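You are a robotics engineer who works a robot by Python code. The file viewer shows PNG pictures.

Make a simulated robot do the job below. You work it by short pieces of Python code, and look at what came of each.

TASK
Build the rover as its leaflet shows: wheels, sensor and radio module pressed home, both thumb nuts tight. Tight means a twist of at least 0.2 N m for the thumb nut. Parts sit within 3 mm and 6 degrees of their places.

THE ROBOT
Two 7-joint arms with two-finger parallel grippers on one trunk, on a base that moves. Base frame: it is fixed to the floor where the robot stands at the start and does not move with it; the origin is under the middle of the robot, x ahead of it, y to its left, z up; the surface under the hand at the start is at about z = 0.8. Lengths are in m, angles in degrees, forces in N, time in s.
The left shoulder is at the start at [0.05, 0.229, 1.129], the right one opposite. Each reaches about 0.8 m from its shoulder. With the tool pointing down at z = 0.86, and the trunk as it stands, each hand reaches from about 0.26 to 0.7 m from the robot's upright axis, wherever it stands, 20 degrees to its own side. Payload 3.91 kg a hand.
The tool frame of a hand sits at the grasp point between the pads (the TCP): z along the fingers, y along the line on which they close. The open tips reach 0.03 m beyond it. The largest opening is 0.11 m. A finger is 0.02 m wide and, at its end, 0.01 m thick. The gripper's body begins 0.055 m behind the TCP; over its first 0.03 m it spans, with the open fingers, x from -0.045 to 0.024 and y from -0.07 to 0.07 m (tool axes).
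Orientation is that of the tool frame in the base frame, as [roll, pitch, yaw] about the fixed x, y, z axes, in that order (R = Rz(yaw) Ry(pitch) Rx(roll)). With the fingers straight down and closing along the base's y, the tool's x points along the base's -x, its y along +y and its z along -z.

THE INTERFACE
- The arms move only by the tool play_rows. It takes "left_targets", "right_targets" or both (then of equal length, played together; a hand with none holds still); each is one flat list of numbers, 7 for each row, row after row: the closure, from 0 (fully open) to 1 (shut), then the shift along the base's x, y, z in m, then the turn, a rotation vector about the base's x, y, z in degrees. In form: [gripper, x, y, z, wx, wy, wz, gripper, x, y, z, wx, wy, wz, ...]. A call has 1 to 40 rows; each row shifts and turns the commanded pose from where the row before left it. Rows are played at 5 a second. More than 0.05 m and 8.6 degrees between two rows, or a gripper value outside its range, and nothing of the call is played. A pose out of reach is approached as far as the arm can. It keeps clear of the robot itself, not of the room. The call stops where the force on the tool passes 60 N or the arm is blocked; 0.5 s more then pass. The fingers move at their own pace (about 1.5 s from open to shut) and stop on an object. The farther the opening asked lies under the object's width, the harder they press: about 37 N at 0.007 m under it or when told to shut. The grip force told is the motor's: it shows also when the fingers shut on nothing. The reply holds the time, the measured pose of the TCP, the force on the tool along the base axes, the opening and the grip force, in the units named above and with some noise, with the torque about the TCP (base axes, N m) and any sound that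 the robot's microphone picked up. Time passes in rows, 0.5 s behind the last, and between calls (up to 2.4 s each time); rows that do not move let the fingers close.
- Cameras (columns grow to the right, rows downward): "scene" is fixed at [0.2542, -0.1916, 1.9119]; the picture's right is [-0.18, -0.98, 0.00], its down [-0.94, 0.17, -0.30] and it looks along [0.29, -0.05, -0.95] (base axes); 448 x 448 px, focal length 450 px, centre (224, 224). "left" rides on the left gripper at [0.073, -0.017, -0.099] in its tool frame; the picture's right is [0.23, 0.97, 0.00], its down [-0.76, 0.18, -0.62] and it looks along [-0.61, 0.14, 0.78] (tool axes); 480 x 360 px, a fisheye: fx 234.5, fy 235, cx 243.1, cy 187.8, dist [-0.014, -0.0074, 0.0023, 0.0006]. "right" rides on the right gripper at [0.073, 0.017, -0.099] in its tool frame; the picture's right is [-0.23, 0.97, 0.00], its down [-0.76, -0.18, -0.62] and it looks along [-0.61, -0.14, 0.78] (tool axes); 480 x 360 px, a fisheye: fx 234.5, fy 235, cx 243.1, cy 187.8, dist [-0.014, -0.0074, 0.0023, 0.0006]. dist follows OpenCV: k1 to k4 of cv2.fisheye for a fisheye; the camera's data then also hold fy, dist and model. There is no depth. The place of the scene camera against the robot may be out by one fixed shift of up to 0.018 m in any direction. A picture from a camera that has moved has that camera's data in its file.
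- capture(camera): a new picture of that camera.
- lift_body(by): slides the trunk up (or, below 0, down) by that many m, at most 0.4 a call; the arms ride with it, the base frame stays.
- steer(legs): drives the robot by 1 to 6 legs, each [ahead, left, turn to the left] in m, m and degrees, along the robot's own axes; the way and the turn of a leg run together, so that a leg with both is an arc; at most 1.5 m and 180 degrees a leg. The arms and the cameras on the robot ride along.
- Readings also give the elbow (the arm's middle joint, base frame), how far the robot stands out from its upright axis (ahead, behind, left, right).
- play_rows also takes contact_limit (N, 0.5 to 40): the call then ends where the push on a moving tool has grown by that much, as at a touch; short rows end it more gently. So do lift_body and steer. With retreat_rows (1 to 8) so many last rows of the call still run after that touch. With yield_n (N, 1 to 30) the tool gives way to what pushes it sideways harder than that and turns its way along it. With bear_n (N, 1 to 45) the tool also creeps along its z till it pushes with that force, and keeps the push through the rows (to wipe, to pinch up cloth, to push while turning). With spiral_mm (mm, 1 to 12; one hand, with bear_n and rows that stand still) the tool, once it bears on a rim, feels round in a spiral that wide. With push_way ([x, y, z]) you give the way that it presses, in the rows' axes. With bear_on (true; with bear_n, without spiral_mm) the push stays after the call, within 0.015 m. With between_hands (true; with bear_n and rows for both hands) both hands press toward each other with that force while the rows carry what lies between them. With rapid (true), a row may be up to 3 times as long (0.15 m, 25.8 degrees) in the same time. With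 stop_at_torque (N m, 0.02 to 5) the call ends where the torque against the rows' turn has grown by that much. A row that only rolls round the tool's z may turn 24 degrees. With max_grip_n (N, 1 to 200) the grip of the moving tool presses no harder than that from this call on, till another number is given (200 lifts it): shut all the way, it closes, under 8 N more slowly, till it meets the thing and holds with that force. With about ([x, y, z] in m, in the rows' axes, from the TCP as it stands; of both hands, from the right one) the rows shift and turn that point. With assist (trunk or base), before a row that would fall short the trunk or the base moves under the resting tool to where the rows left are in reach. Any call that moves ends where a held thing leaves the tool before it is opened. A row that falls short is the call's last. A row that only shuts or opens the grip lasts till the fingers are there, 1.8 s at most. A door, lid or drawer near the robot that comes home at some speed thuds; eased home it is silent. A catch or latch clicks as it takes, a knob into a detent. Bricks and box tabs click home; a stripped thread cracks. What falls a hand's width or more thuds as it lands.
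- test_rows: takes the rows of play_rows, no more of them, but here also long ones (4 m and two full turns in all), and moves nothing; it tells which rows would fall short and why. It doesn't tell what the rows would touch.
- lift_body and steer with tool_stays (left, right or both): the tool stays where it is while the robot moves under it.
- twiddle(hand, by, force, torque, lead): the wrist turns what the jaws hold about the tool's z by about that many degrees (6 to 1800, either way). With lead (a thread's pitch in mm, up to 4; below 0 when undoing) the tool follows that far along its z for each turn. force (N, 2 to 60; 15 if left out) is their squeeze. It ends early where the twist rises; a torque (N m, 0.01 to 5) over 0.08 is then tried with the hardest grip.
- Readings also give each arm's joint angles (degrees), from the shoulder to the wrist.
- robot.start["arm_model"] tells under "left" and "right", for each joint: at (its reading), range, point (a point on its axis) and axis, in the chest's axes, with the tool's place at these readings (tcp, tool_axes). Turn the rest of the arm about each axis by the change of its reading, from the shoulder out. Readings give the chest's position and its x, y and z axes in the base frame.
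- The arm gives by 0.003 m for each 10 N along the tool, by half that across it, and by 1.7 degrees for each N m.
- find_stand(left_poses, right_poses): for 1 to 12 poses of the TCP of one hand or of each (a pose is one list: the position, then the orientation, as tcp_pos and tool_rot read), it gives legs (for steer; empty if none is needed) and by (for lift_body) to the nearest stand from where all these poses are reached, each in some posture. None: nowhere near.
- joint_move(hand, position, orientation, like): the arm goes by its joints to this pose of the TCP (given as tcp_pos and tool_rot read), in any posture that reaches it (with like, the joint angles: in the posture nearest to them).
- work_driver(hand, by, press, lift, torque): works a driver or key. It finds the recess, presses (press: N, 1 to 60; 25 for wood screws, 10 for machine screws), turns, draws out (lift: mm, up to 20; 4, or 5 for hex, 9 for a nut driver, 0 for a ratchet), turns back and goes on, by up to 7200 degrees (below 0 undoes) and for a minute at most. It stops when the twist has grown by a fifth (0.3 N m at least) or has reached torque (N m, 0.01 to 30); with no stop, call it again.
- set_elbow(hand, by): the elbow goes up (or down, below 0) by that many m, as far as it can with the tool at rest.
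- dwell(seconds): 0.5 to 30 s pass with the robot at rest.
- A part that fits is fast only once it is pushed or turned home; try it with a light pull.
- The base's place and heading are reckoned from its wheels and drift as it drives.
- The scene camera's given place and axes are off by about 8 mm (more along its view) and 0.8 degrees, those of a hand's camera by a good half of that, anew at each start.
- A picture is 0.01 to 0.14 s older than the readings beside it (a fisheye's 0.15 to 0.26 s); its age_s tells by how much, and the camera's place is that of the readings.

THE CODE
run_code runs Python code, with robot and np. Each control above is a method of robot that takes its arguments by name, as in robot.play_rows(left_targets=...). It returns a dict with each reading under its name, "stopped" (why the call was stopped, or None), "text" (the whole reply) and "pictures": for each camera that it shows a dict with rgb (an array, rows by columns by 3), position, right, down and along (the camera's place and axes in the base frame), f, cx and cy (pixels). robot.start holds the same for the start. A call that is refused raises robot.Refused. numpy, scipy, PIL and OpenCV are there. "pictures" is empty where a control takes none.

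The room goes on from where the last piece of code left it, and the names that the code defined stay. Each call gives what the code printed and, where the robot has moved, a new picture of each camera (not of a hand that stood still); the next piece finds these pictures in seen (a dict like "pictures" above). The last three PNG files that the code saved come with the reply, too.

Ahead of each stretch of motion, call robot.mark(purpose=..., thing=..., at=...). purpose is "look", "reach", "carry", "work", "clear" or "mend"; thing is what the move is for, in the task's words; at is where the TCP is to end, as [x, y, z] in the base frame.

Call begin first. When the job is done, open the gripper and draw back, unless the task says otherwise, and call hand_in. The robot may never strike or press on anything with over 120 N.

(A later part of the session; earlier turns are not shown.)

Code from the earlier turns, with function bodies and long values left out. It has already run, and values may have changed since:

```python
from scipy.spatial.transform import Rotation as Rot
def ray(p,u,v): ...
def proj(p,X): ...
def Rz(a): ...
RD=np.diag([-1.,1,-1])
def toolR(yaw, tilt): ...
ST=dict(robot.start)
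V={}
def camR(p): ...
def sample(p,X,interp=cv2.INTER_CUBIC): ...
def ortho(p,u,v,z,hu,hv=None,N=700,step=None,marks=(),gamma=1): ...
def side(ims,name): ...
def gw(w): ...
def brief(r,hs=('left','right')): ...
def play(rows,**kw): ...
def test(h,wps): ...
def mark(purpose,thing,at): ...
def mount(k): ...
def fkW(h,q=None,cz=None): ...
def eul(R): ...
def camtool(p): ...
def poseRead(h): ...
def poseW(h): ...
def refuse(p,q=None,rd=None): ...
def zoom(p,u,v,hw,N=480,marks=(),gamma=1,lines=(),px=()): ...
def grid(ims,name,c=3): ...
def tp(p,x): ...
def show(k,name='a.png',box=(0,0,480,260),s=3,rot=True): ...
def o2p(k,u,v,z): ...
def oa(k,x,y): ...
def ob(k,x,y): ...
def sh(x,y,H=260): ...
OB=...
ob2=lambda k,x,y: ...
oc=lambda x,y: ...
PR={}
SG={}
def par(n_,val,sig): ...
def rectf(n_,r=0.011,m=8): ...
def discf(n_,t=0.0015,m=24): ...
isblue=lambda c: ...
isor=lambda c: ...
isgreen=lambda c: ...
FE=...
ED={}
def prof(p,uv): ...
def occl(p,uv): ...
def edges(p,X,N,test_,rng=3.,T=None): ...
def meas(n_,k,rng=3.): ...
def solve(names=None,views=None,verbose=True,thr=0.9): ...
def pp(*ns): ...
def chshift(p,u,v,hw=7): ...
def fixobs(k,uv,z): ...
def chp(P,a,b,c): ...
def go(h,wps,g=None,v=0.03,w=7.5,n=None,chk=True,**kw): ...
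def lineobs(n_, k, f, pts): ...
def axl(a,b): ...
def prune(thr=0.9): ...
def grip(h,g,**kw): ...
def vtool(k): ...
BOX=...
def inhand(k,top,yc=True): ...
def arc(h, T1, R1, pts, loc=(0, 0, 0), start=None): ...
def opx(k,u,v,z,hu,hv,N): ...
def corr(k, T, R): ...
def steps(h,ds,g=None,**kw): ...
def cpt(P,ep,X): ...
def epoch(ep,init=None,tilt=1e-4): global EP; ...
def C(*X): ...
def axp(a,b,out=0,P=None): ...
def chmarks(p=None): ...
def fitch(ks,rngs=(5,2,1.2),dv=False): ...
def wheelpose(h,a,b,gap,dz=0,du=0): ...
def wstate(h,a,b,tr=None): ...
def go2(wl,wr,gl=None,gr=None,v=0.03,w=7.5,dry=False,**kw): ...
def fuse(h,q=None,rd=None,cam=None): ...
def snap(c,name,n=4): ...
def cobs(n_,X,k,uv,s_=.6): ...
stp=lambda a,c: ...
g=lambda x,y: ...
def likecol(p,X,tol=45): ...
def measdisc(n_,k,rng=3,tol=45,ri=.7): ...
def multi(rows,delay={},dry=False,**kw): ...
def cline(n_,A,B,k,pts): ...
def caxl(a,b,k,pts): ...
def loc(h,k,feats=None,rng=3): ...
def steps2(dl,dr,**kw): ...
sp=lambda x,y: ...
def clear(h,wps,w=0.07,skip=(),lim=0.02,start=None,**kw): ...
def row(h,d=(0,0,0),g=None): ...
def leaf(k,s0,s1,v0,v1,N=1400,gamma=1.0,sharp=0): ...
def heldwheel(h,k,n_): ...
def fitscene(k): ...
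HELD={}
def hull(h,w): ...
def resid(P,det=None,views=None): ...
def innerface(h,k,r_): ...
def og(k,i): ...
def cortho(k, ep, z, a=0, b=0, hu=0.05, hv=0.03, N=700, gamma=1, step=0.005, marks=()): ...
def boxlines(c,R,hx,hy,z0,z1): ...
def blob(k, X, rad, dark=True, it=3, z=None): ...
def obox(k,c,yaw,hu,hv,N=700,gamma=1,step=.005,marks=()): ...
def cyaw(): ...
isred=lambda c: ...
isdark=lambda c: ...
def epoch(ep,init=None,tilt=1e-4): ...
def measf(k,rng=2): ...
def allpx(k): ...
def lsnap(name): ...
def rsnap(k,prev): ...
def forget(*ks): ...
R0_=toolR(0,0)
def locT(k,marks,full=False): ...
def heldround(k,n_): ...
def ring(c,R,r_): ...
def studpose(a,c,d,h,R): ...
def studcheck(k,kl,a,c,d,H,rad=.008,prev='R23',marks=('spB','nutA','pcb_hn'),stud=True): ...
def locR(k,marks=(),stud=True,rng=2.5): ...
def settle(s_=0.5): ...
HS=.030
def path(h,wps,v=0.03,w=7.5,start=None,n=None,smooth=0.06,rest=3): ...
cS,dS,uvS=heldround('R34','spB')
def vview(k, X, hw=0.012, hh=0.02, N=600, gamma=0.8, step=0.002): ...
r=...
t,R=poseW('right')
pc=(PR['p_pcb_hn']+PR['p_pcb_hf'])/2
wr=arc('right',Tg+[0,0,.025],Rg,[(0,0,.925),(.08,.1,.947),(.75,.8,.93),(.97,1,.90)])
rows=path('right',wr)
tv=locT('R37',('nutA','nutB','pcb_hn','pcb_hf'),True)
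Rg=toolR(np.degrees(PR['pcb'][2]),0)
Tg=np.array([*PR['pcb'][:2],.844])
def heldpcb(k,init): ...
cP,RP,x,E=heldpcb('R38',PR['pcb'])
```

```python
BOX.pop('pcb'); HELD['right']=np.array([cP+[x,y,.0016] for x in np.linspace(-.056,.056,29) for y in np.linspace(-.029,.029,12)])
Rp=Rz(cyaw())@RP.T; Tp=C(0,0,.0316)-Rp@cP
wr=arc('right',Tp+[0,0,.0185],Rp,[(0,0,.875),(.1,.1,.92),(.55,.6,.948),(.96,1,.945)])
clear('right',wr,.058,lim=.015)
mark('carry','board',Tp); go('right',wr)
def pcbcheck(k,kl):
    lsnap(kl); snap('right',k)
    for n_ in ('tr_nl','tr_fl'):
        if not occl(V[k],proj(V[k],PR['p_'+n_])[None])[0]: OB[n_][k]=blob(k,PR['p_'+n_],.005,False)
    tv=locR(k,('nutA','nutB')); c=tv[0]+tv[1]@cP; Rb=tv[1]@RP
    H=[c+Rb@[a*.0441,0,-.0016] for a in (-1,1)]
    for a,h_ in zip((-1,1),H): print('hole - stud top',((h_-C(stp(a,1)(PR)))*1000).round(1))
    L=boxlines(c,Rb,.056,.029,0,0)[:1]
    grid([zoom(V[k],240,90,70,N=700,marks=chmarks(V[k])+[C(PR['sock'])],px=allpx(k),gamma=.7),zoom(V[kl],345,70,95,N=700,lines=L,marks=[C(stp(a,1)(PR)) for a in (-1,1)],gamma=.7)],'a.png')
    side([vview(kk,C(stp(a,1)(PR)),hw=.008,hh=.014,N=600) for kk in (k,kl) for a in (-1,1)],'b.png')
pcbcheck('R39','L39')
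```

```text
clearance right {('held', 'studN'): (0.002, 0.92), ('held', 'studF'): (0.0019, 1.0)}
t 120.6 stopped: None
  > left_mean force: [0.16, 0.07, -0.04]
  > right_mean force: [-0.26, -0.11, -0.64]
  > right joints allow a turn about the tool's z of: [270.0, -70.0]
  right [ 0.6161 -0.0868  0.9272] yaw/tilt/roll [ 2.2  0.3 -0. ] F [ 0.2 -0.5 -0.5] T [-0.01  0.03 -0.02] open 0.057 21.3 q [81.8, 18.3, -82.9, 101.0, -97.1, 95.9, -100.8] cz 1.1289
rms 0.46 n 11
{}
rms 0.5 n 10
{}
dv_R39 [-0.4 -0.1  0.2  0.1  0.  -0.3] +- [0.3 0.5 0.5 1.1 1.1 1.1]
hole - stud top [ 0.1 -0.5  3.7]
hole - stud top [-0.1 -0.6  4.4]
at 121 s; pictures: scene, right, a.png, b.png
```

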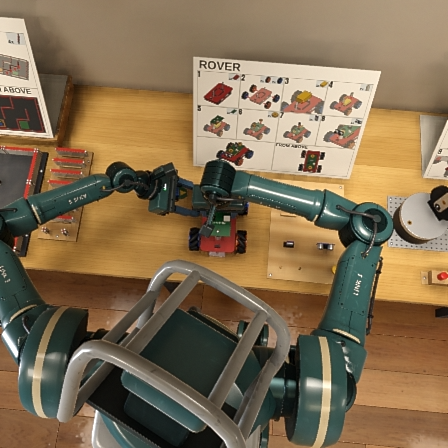

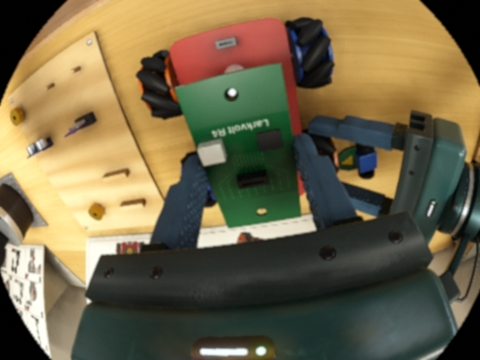

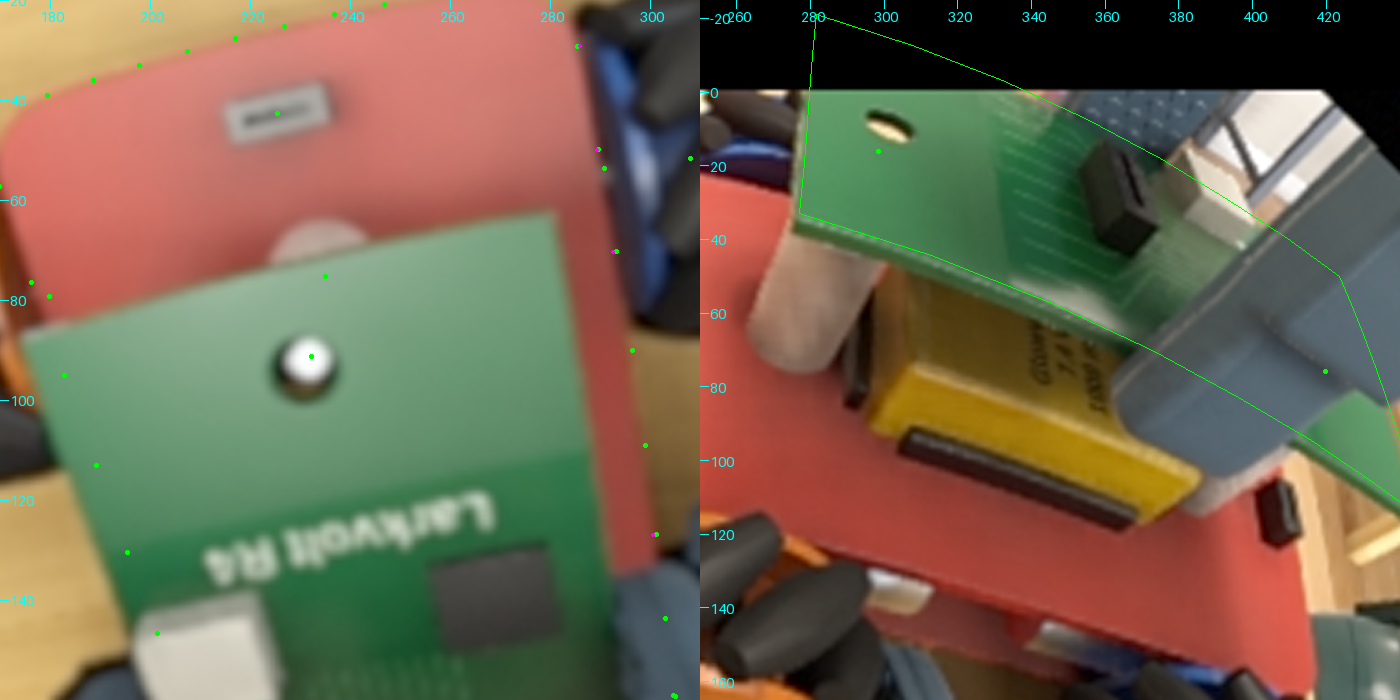

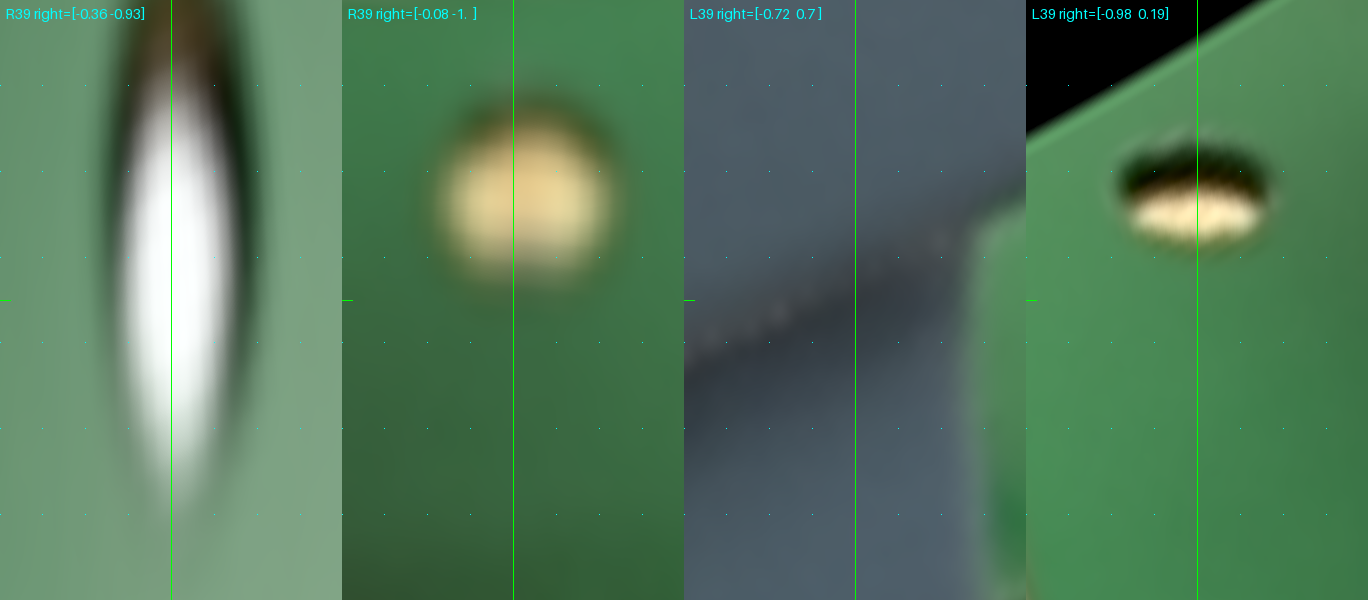

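```python
r=steps('right',[(0,.3,-.8,0,.25,0)]+[(0,0,-1.3)]*4+[(0,0,-2.6)]*4+[(0,0,-1)]*3+[(0,0,0)]*2,contact_limit=5)
forget('R39'); pcbcheck('R40','L40'); forget('R40')
```

```text
t 123.7 stopped: stopped in row 13 (right hand): the force on the tool changed by as much as was asked; the commanded pose now lies on the row's line, as far along as the tool got
  > right joints allow a turn about the tool's z of: [280.0, -70.0]
  > stopped in row 13 (right hand): the force on the tool changed by as much as was asked; the commanded pose now lies on the row's line, as far along as the tool got
  right [ 0.6163 -0.0874  0.9098] yaw/tilt/roll [ 2.3 -0.1 -0.1] F [ 0.5 -1.4 -0.1] T [-0.   -0.02  0.05] open 0.057 22.2 q [80.3, 18.3, -84.1, 100.5, -98.5, 94.5, -101.3] cz 1.1288
rms 0.47 n 11
{}
rms 0.52 n 9
{}
dv_R40 [-0.1 -0.6 -0.2  0.4 -0.1  0.1] +- [0.3 0.5 0.5 1.1 1.1 1.1]
hole - stud top [ -0.4  -0.7 -13. ]
hole - stud top [ -0.5  -0.8 -13. ]
at 124 s; pictures: scene, right, a.png, b.png
```

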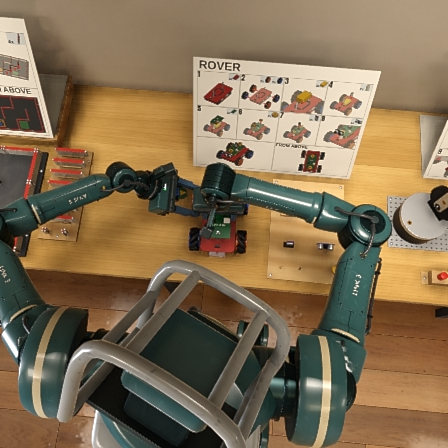

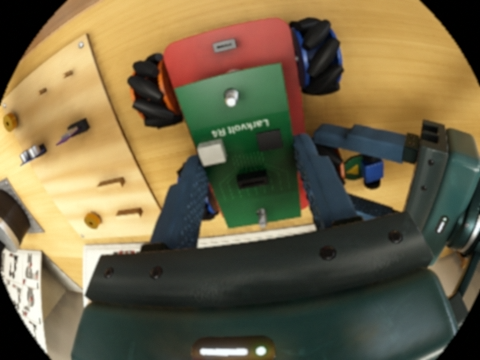

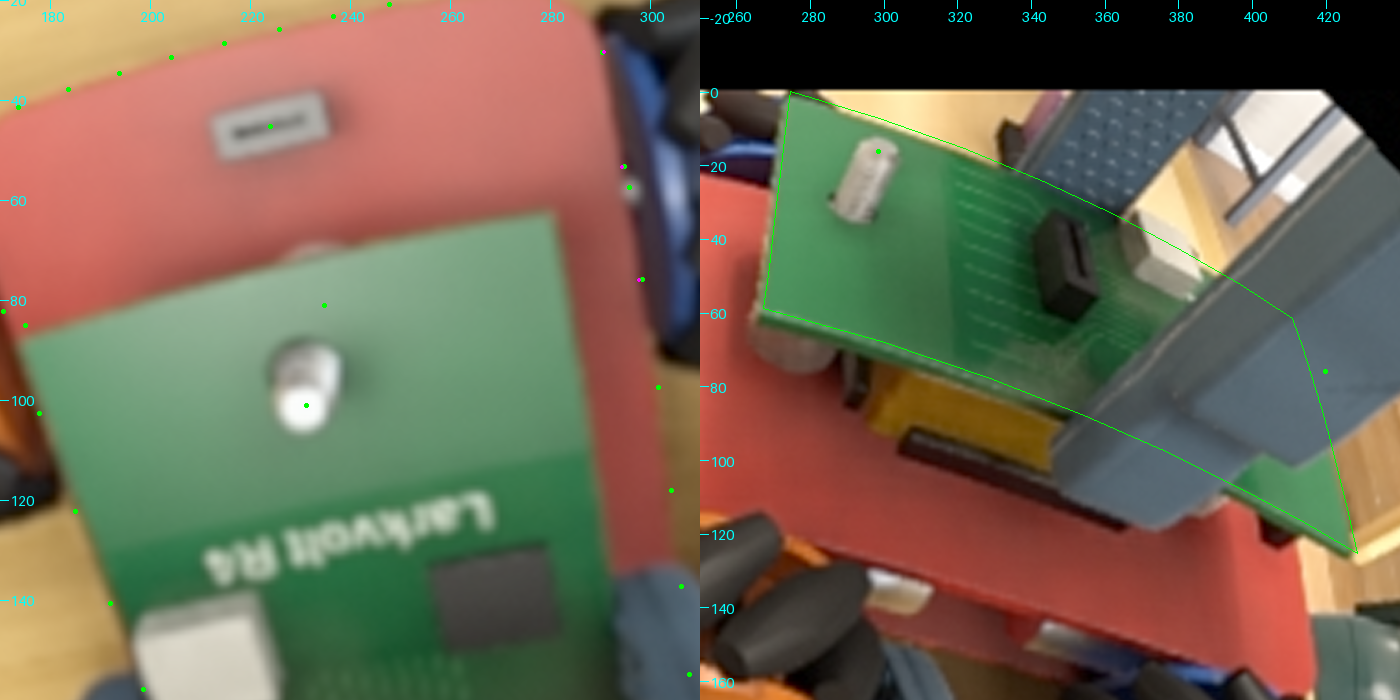

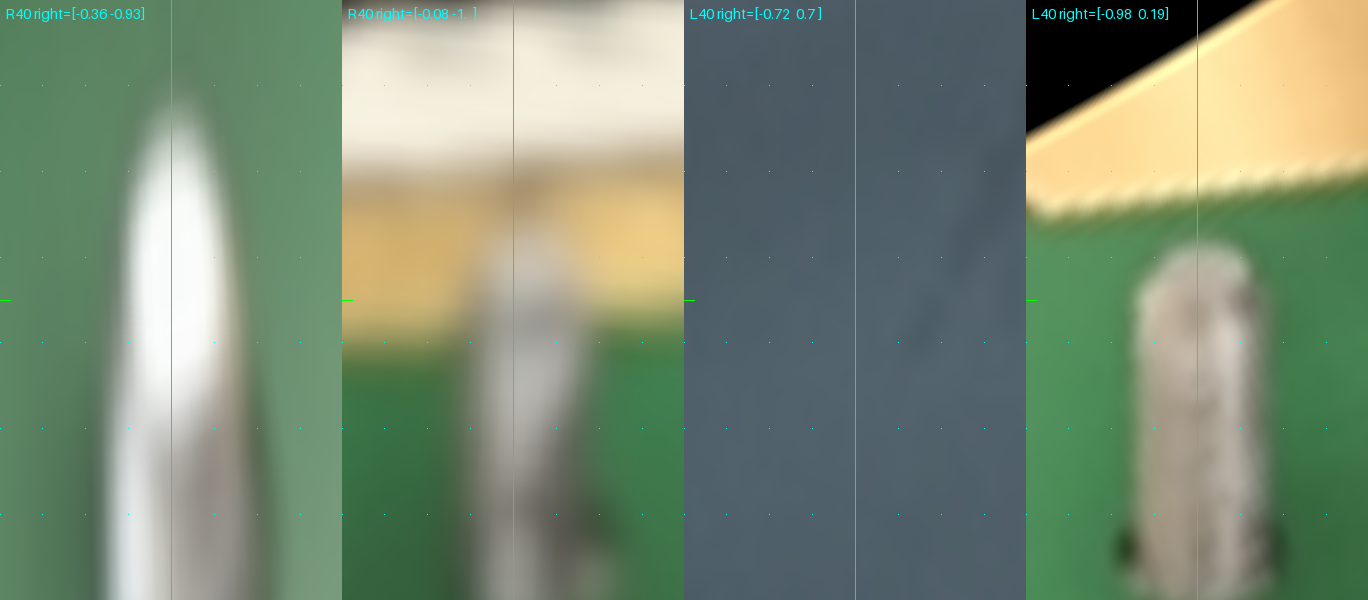

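```python
HELD.clear(); BOX['pcb']=(.558,.674,-.118,-.055,.88,.886); BOX['rsock']=(.622,.633,-.098,-.075,.88,.893); BOX['conn']=(.595,.612,-.115,-.098,.88,.892)
t,R=poseW('right'); mark('clear','board',t+[0,0,.03])
play({'right':[row('right',(0,0,-1.0)),row('right',g=gw(.068))]})
Tg=np.array([*PR['p_nutA'][:2],.8395])
wr=arc('right',Tg+[0,0,.025],R0_,[(0,0,.925),(.08,.1,.945),(.7,.8,.93),(.97,1,.895)])
clear('right',wr,.068)
mark('reach','thumb nut',Tg); rows=path('right',wr); rows[4:,0]=gw(.038); multi({'right':rows},max_grip_n=200)
snap('right','R41'); lsnap('L41')
for n_ in ('tr_fl','tr_fr'):
    if not occl(V['R41'],proj(V['R41'],PR['p_'+n_])[None])[0]: OB[n_]['R41']=blob('R41',PR['p_'+n_],.004,False)
tv=locT('R41',('nutA',)); print(tv[0]-Tg,eul(tv[1]))
par('pcb2',[*C(0,0,0)[:2],PR['cp_e'][2],C(0,0,.0316)[2],*PR['pcb'][4:]],np.array([.002,.002,.03,.001,1e-5,1e-5,1e-5])); FE['b_2']=(rectf('pcb2',.006,8),isgreen)
for r_ in (2.5,1.2): meas('b_2','L41',r_); solve(['pcb2'],['L41'])
print(PR['pcb2']-SG['pcb2'][0])
grid([zoom(V['R41'],245,135,40,N=700,lines=[ring(PR['p_nutA']-[0,0,z],np.eye(3),.0125) for z in (0,.0135)],gamma=.7),zoom(V['L41'],345,70,95,N=700,px=allpx('L41'),gamma=.7)],'a.png')
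```

```text
t 124.4 stopped: None
  > right joints allow a turn about the tool's z of: [280.0, -70.0]
  right [ 0.6162 -0.0869  0.9085] yaw/tilt/roll [ 2.3 -0.2  0. ] F [-0.1 -0.4  0.2] T [-0.02 -0.01  0.01] open 0.0681 0.0 q [80.1, 18.3, -84.2, 100.4, -98.6, 94.3, -101.4] cz 1.1289
clearance right {('finger', 'chassis'): (0.0188, 0.02), ('finger', 'wnl'): (0.015, 0.02), ('finger', 'wnr'): (0.0147, 0.02), ('finger', 'wfr'): (0.0141, 0.02), ('finger', 'wfl'): (0.0145, 0.02), ('finger', 'bat'): (0.016, 0.02), ('finger', 'pcb'): (0.0017, 0.04), ('finger', 'conn'): (0.0063, 0.02), ('finger', 'rsock'): (0.0173, 0.11), ('finger', 'studF'): (0.0164, 0.24)}
t 127.7 stopped: None
  > left_mean force: [-0.45, 0.42, -0.23]
  > right_mean force: [-0.15, -0.05, -0.07]
  > right joints allow a turn about the tool's z of: [310.0, -30.0]
  right [ 0.7125 -0.3374  0.8643] yaw/tilt/roll [-0.2 -0.1 -0. ] F [-0.   0.4 -0.5] T [ 0.01  0.   -0.01] open 0.0384 0.0 q [75.4, 47.3, -82.2, 88.1, -99.7, 86.8, -139.9] cz 1.1289
rms 7.99 n 4
{('tr_fl', 'R41'): array([ 6.2, -2.3])}
rms 7.99 n 4
{('tr_fl', 'R41'): array([ 6.2, -2.3])}
dv_R41 [-0.3 -0.1 -1.2  0.2  0.4 -0.7] +- [0.3 0.4 0.7 1.2 1.2 1.2]
[-0.0005 -0.001   0.0256] [-0.11 -0.1   0.03]
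rms 0.86 n 28
{}
rms 0.82 n 26
{}
[ 0.0005 -0.0003 -0.0092  0.0021  0.      0.      0.    ]
at 128 s; pictures: scene, right, a.png
```

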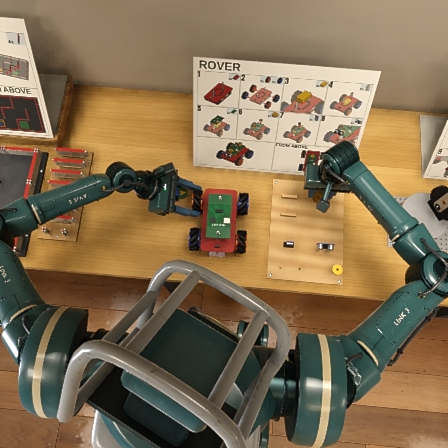

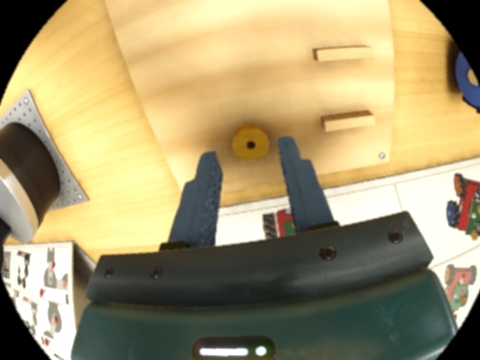

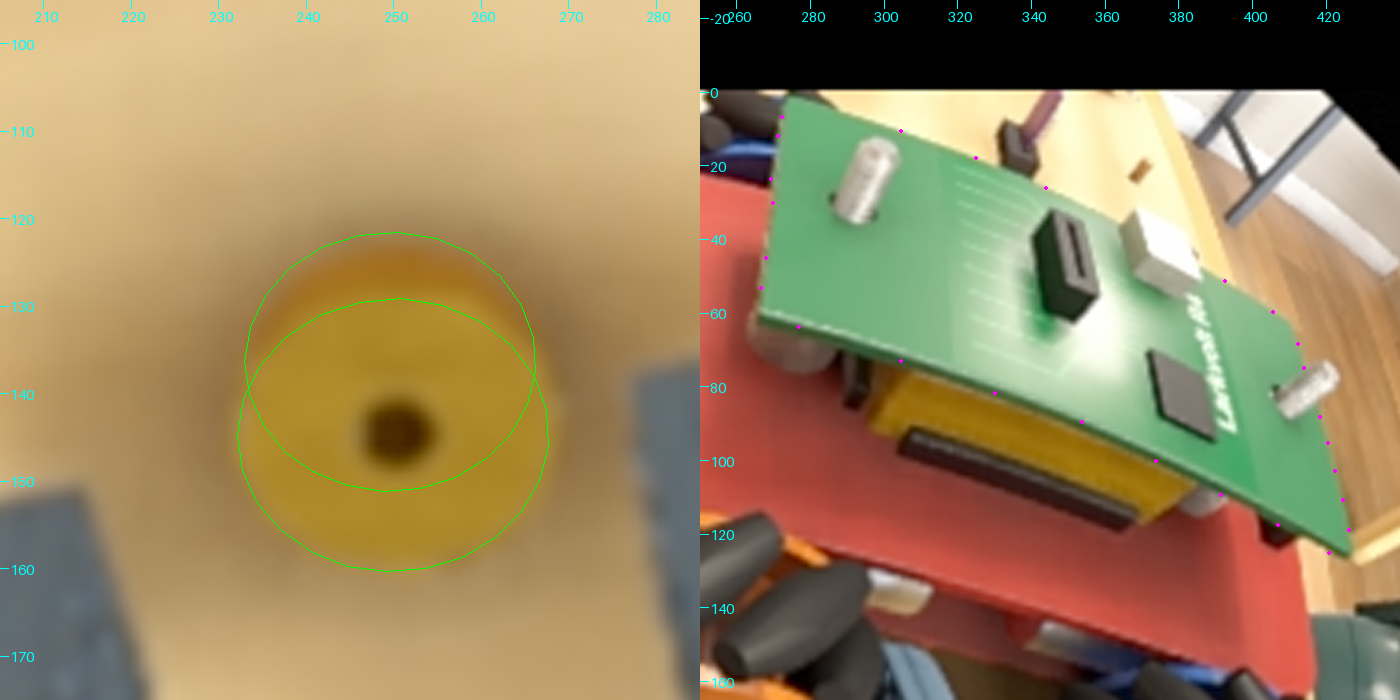

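```python
OB['tr_fl'].pop('R41'); solve(['dv_R41'],['R41'])
SG['pcb2'][1][6]=.002
solve(['pcb2'],['L41']); print(PR['pcb2']-SG['pcb2'][0])
Tg=np.array([*PR['p_nutA'][:2],.842])
multi({'right':np.r_[path('right',[corr('R41',Tg,R0_)],n=5,rest=1),[row('right',g=1)]]})
snap('right','R42'); cN,dN,uvN=heldround('R42','nutA'); cN[1]=0; dN[1]=0; HN=.013
tv=vtool('R42'); zoom(V['R42'],248,155,35,N=700,lines=[ring(tv[0]+tv[1]@(cN+dN*z),tv[1],.013) for z in (0,.01)],gamma=.7).save('c.png')
BOX.pop('nutA'); HELD['right']=np.vstack([ring(cN+dN*z,np.eye(3),r_) for z in (0,HN) for r_ in (.013,.006,0)])
Rn=toolR(40,0); Tp=studpose(1,cN,dN*HN,PR['stud'][1]+.003,Rn)
wr=arc('right',Tp,Rn,[(0,0,.87),(.12,.1,.925),(.6,.65,.962),(.95,1,.96)])
clear('right',wr,.026,lim=.02)
mark('carry','thumb nut',Tp); go('right',wr)
def locR(k,marks=(),stud=True,rng=2.5):
    for r_ in (rng,1.3):
        for n_ in marks:
            if not occl(V[k],proj(V[k],PR['p_'+n_])[None])[0]: OB[n_][k]=blob(k,PR['p_'+n_],.006)
        meas('b_2',k,r_); meas('c_'+EP,k,r_); solve(['dv_'+k,'pcb2'],[k,'L41'])
    pp('dv_'+k); return vtool(k)
e,tv=studcheck('R43','L42',1,cN,dN,HN,.013,prev='R42',marks=('nutB',))
X=C(stp(1,1)(PR)); side([vview('R43',X,hw=.018,hh=.025,N=800),vview('L42',X,hw=.018,hh=.025,N=800)],'b.png')
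```

```text
rms 0.14 n 2
{}
rms 0.82 n 26
{}
[ 0.0005 -0.0004 -0.0093  0.0021  0.     -0.      0.0001]
t 129.3 stopped: None
  > left_mean force: [-0.11, 0.19, -0.36]
  > right_mean force: [0.47, 0.27, 0.37]
  > right joints allow a turn about the tool's z of: [330.0, -30.0]
  right [ 0.7121 -0.3361  0.8425] yaw/tilt/roll [ 0.3 -0.1 -0.1] F [-0.5  0.4 -0.1] T [ 0.    0.   -0.01] open 0.0246 37.0 q [73.4, 46.6, -83.0, 87.0, -101.1, 84.4, -140.5] cz 1.1289
moved [0.0001 0.0001 0.    ] in hand [ 0.0001 -0.0002  0.0233]
clearance right {('finger', 'table'): (0.0148, 0.02), ('held', 'table'): (0.0085, 0.02), ('body', 'lcam'): (0.0099, 0.94), ('held', 'studF'): (0.0014, 0.94), ('finger', 'studF'): (0.0104, 0.94), ('finger', 'rsock'): (0.0154, 0.94), ('held', 'spF'): (0.0174, 0.94), ('held', 'pcb'): (0.0154, 0.94), ('held', 'rsock'): (0.0163, 0.94)}
t 132.8 stopped: None
  > left_mean force: [-0.4, -0.04, 0.12]
  > right_mean force: [0.09, -0.05, -0.65]
  > right joints allow a turn about the tool's z of: [320.0, -20.0]
  right [ 0.659  -0.0843  0.9369] yaw/tilt/roll [39.9  0.3  0.2] F [-0.2 -0.1 -0.2] T [ 0.01  0.01 -0.02] open 0.0246 37.1 q [83.5, 15.8, -82.1, 90.6, -96.2, 95.8, -146.3] cz 1.1289
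rms 0.78 n 52
{}
rms 0.7 n 45
{}
dv_R43 [-0.1 -0.1  0.6 -0.1  0.  -0.2] +- [0.3 0.5 0.4 1.2 1.2 1.2]
bottom - stud top [-0.6  1.1  1.4] [39.96  0.31  0.22]
at 133 s; pictures: scene, right, c.png, a.png, b.png
```

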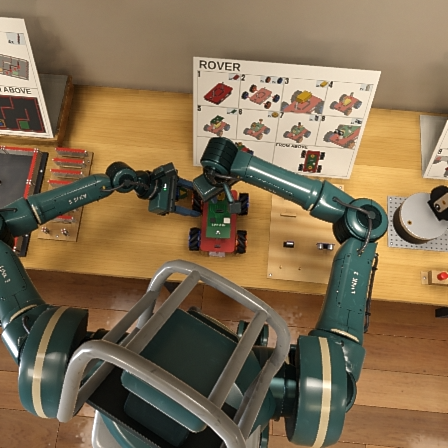

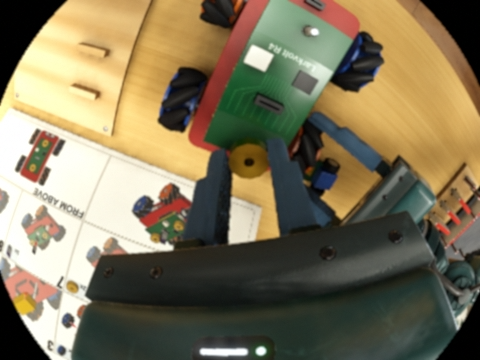

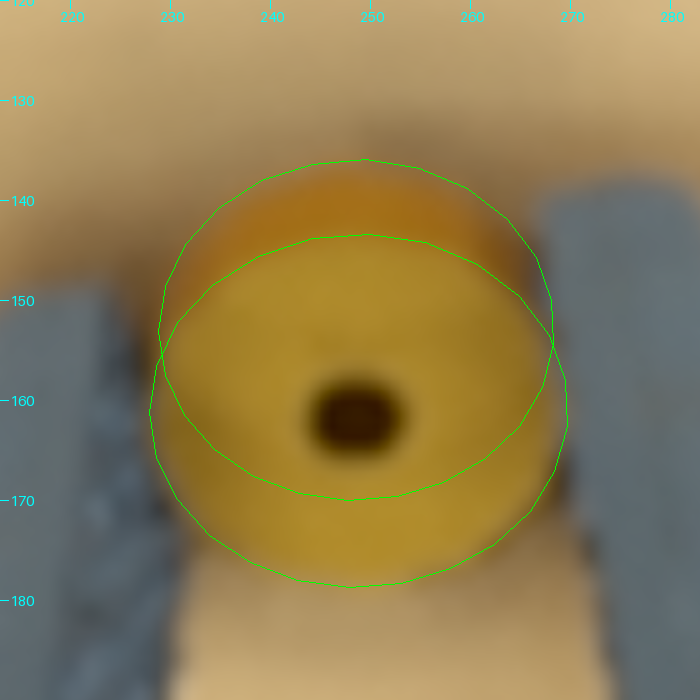

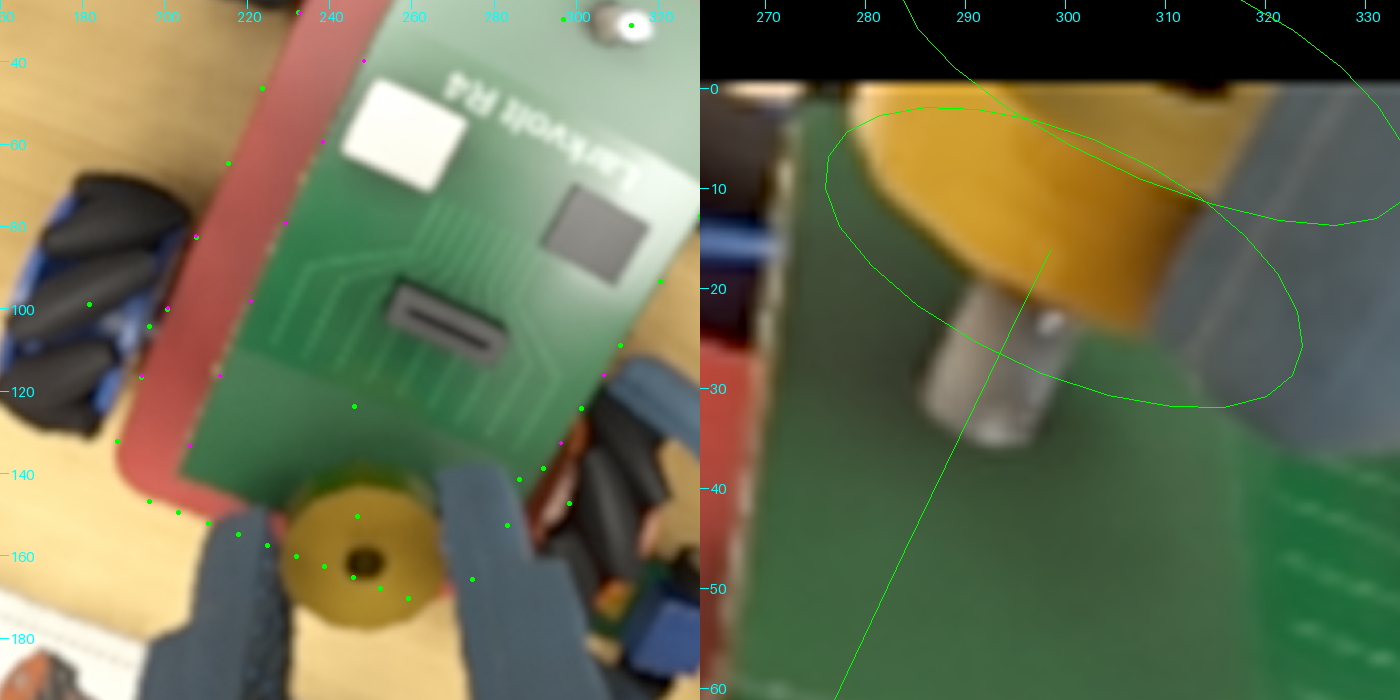

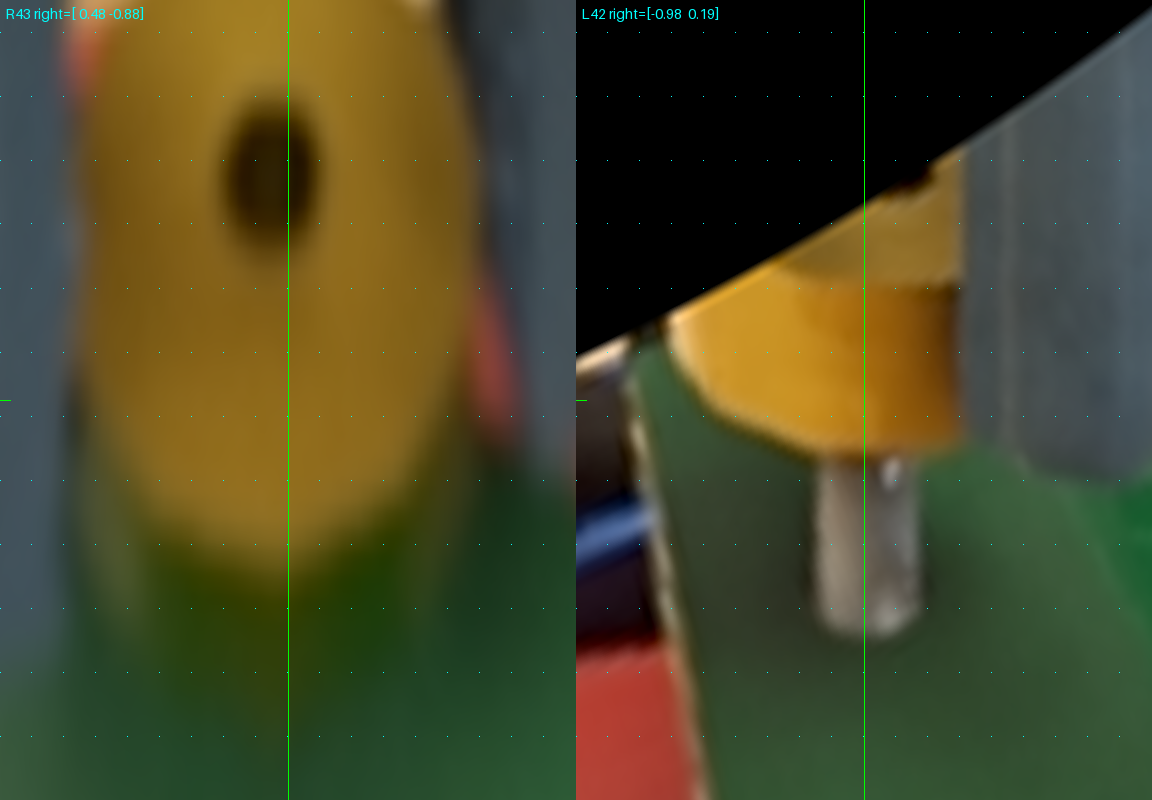

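```python
HN=.010
r=steps('right',[(.3,-1.0,-.5),(0,0,-1.5),(0,0,-1.5)]+[(0,0,-.8)]*8,contact_limit=4.5)
settle(); brief(ST); forget('R43')
e,tv=studcheck('R44','L43',1,cN,dN,HN,.013,prev='R42',marks=())
side([vview('R44',X,hw=.018,hh=.025,N=800),vview('L43',X,hw=.018,hh=.025,N=800)],'b.png')
```

```text
t 135.3 stopped: None
  > right joints allow a turn about the tool's z of: [320.0, -20.0]
  right [ 0.6596 -0.0855  0.9272] yaw/tilt/roll [39.9  0.3  0.2] F [-0.2  0.6 -1. ] T [ 0.01 -0.02  0.  ] open 0.0246 36.8 q [82.6, 16.0, -82.7, 90.5, -97.1, 94.9, -146.5] cz 1.1289
t 135.8 stopped: None
  > left_mean force: [-0.18, -0.21, -0.05]
  > right_mean force: [0.16, 0.55, -0.76]
  left [ 0.6631 -0.0061  0.8534] yaw/tilt/roll [ 92.1 -50.1  -0. ] F [0.4 0.2 0.5] T [0.01 0.05 0.01] open 0.0588 37.3 q [69.9, 45.9, -91.1, 98.3, -65.3, 39.5, -56.6] cz 1.1289
  right [ 0.6598 -0.0855  0.9276] yaw/tilt/roll [39.9  0.3  0.1] F [-0.2  0.8 -0.4] T [-0.01  0.01  0.02] open 0.0246 37.1 q [82.7, 16.0, -82.7, 90.5, -97.1, 94.9, -146.5] cz 1.1289
rms 0.74 n 49
{}
rms 0.71 n 44
{}
dv_R44 [ 0.1  0.   0.4 -0.1  0.1 -0.2] +- [0.3 0.5 0.4 1.2 1.2 1.2]
bottom - stud top [-0.  -0.2 -4.6] [39.91  0.33  0.14]
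at 136 s; pictures: scene, right, a.png, b.png
```

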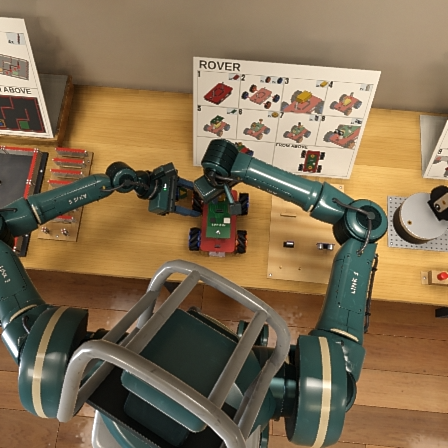

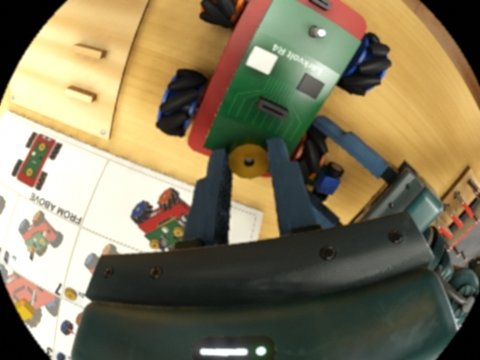

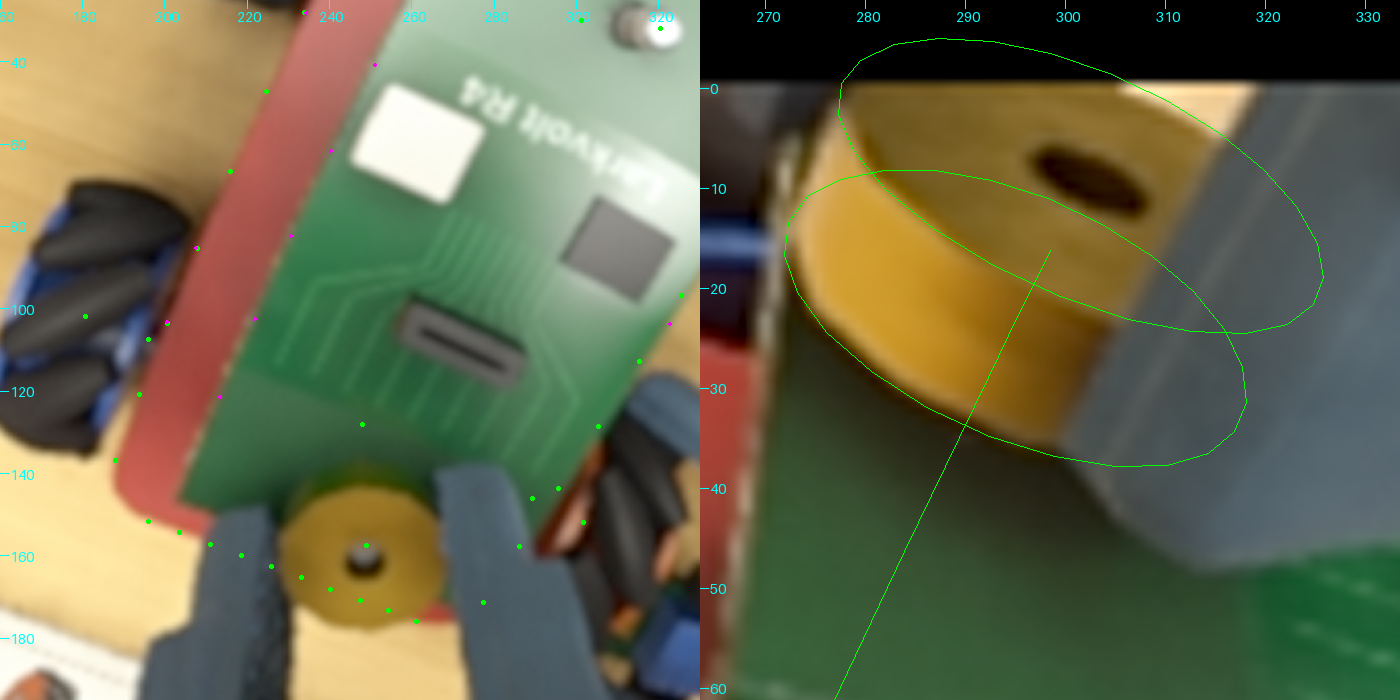

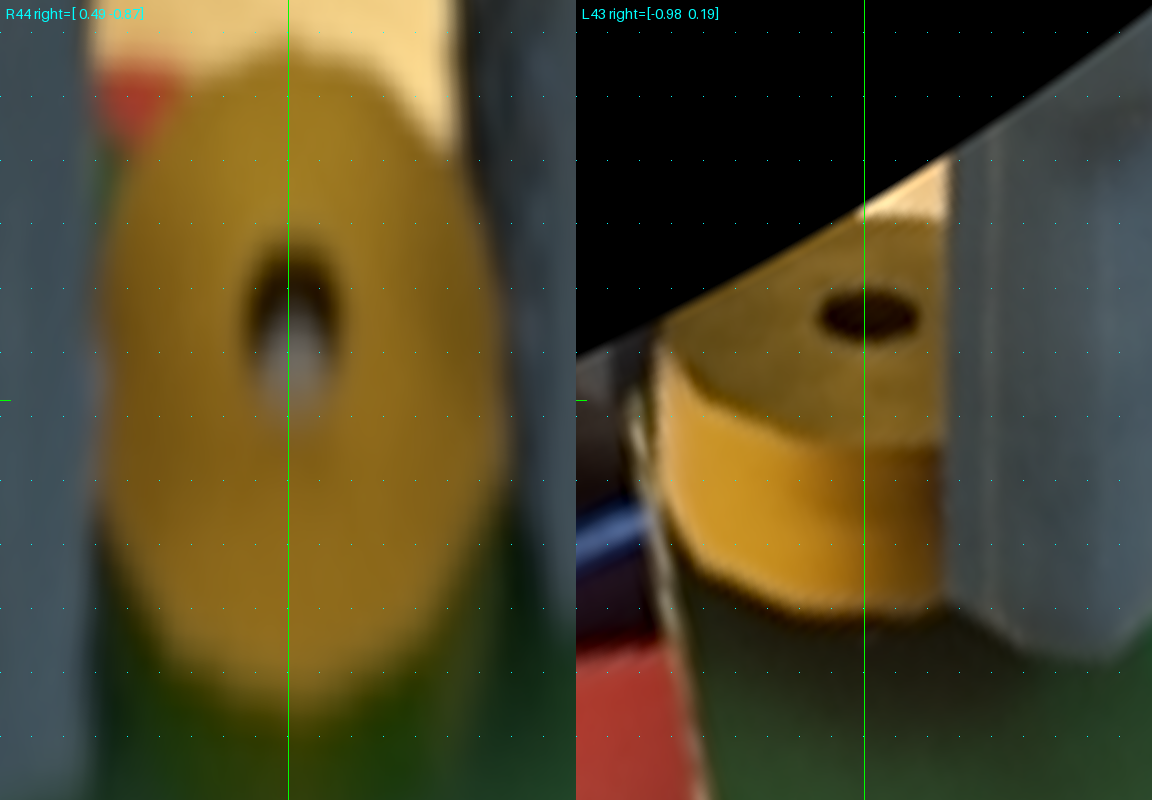

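```python
mark('work','thumb nut',studpose(1,cN,dN*HN,.0335,Rn))
r=steps('right',[(0,0,-.7)]*7,contact_limit=4.5)
settle(); brief(ST); forget('R44')
e,tv=studcheck('R45','L44',1,cN,dN,HN,.013,prev='R42',marks=())
side([vview('R45',X,hw=.018,hh=.025,N=800),vview('L44',X,hw=.018,hh=.025,N=800)],'b.png')
```

```text
t 137.4 stopped: stopped in row 5 (right hand): the force on the tool changed by as much as was asked; the commanded pose now lies on the row's line, as far along as the tool got
  > right joints allow a turn about the tool's z of: [320.0, -20.0]
  > stopped in row 5 (right hand): the force on the tool changed by as much as was asked; the commanded pose now lies on the row's line, as far along as the tool got
  right [ 0.6595 -0.0857  0.9273] yaw/tilt/roll [39.9  0.3  0.1] F [-0.6  1.2  0.5] T [-0.01 -0.02  0.  ] open 0.0246 37.0 q [82.7, 16.0, -82.8, 90.5, -97.0, 94.9, -146.5] cz 1.1289
t 137.9 stopped: None
  > left_mean force: [0.19, -0.12, 0.14]
  > right_mean force: [0.22, 0.5, 0.23]
  left [ 0.6631 -0.0061  0.8534] yaw/tilt/roll [ 92.1 -50.1  -0. ] F [-0.1 -0.4  0.5] T [-0.03  0.02  0.  ] open 0.0588 37.0 q [69.9, 45.9, -91.1, 98.3, -65.3, 39.5, -56.6] cz 1.1289
  right [ 0.6595 -0.0857  0.9273] yaw/tilt/roll [39.9  0.3  0.1] F [0.  0.6 0.6] T [-0.01  0.02  0.02] open 0.0246 37.4 q [82.7, 16.0, -82.8, 90.5, -97.0, 94.9, -146.5] cz 1.1289
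rms 0.76 n 48
{}
rms 0.72 n 44
{}
dv_R45 [ 0.2  0.2  0.6 -0.2  0.1 -0.1] +- [0.3 0.5 0.5 1.2 1.2 1.2]
bottom - stud top [-0.1 -0.2 -4.8] [39.92  0.29  0.14]
at 138 s; pictures: scene, a.png, b.png
```

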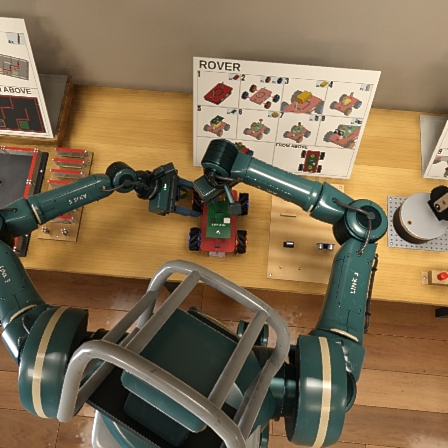

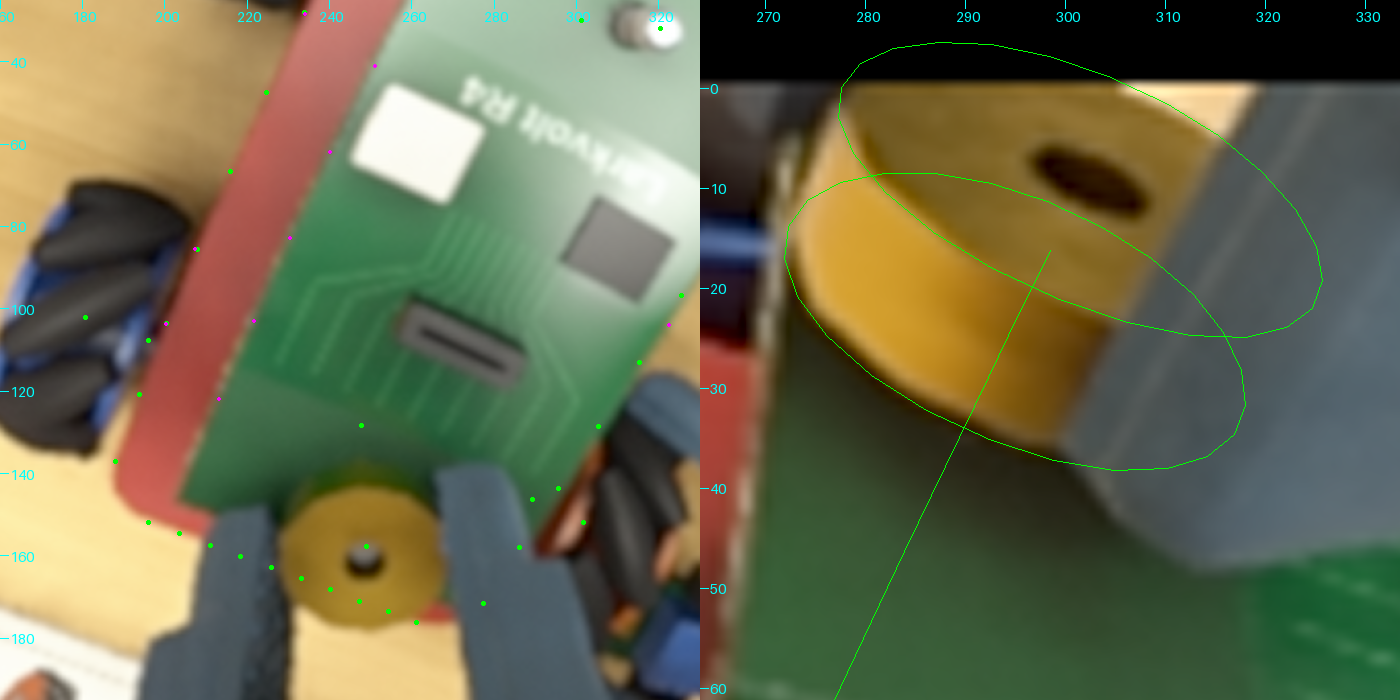

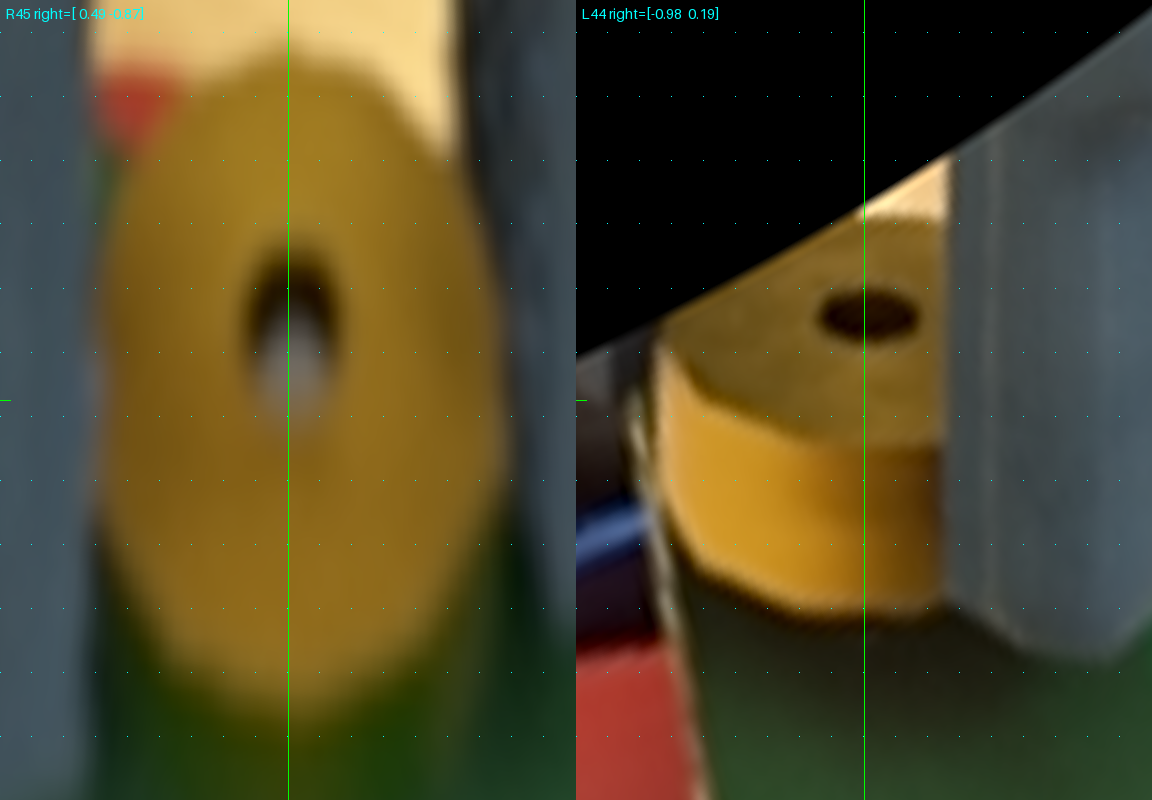

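```python
rows=[row('right',(0,0,0,0,0,-20)) for i in range(15)]
print(robot.test_rows(right_targets=np.ravel(rows).tolist())['text'])
def nutz(kl,a,z0):
    Xs=C(stp(a,1)(PR)); X0=Xs+[0,0,z0]; uv=blob(kl,X0,.0065); o,d=ray(V[kl],*uv); s_=((Xs-o)[:2]@d[:2])/(d[:2]@d[:2]); Q=o+d*s_; return ((Q-Xs)*1000).round(2)
print(nutz('L44',1,.005))
r=steps('right',[(0,0,-.9),(0,0,-.1,0,0,-10)]+[(0,0,-.1,0,0,-20)]*3+[(0,0,0,0,0,-10)]+[(0,0,0)]*2,stop_at_torque=0.15)
lsnap('L45'); snap('right','R46'); print(nutz('L45',1,.005))
side([vview('L44',X,hw=.018,hh=.025,N=800),vview('L45',X,hw=.018,hh=.025,N=800)],'b.png')
```

```text
every row is in reach
[-0.31  0.06  5.24]
t 139.6 stopped: None
  > left_mean force: [0.06, -0.25, -0.06]
  > right_mean force: [-0.05, -0.64, 3.28]
  > right joints allow a turn about the tool's z of: [240.0, -100.0]
  right [ 0.6597 -0.0855  0.9271] yaw/tilt/roll [-40.4   0.4   0.1] F [ 0.5 -1.6  3.1] T [0.   0.   0.01] open 0.0246 37.2 q [80.7, 15.5, -80.3, 90.5, -99.4, 97.2, -66.4] cz 1.1289
[-7.56  2.03  5.67]
at 140 s; pictures: scene, right, b.png
```

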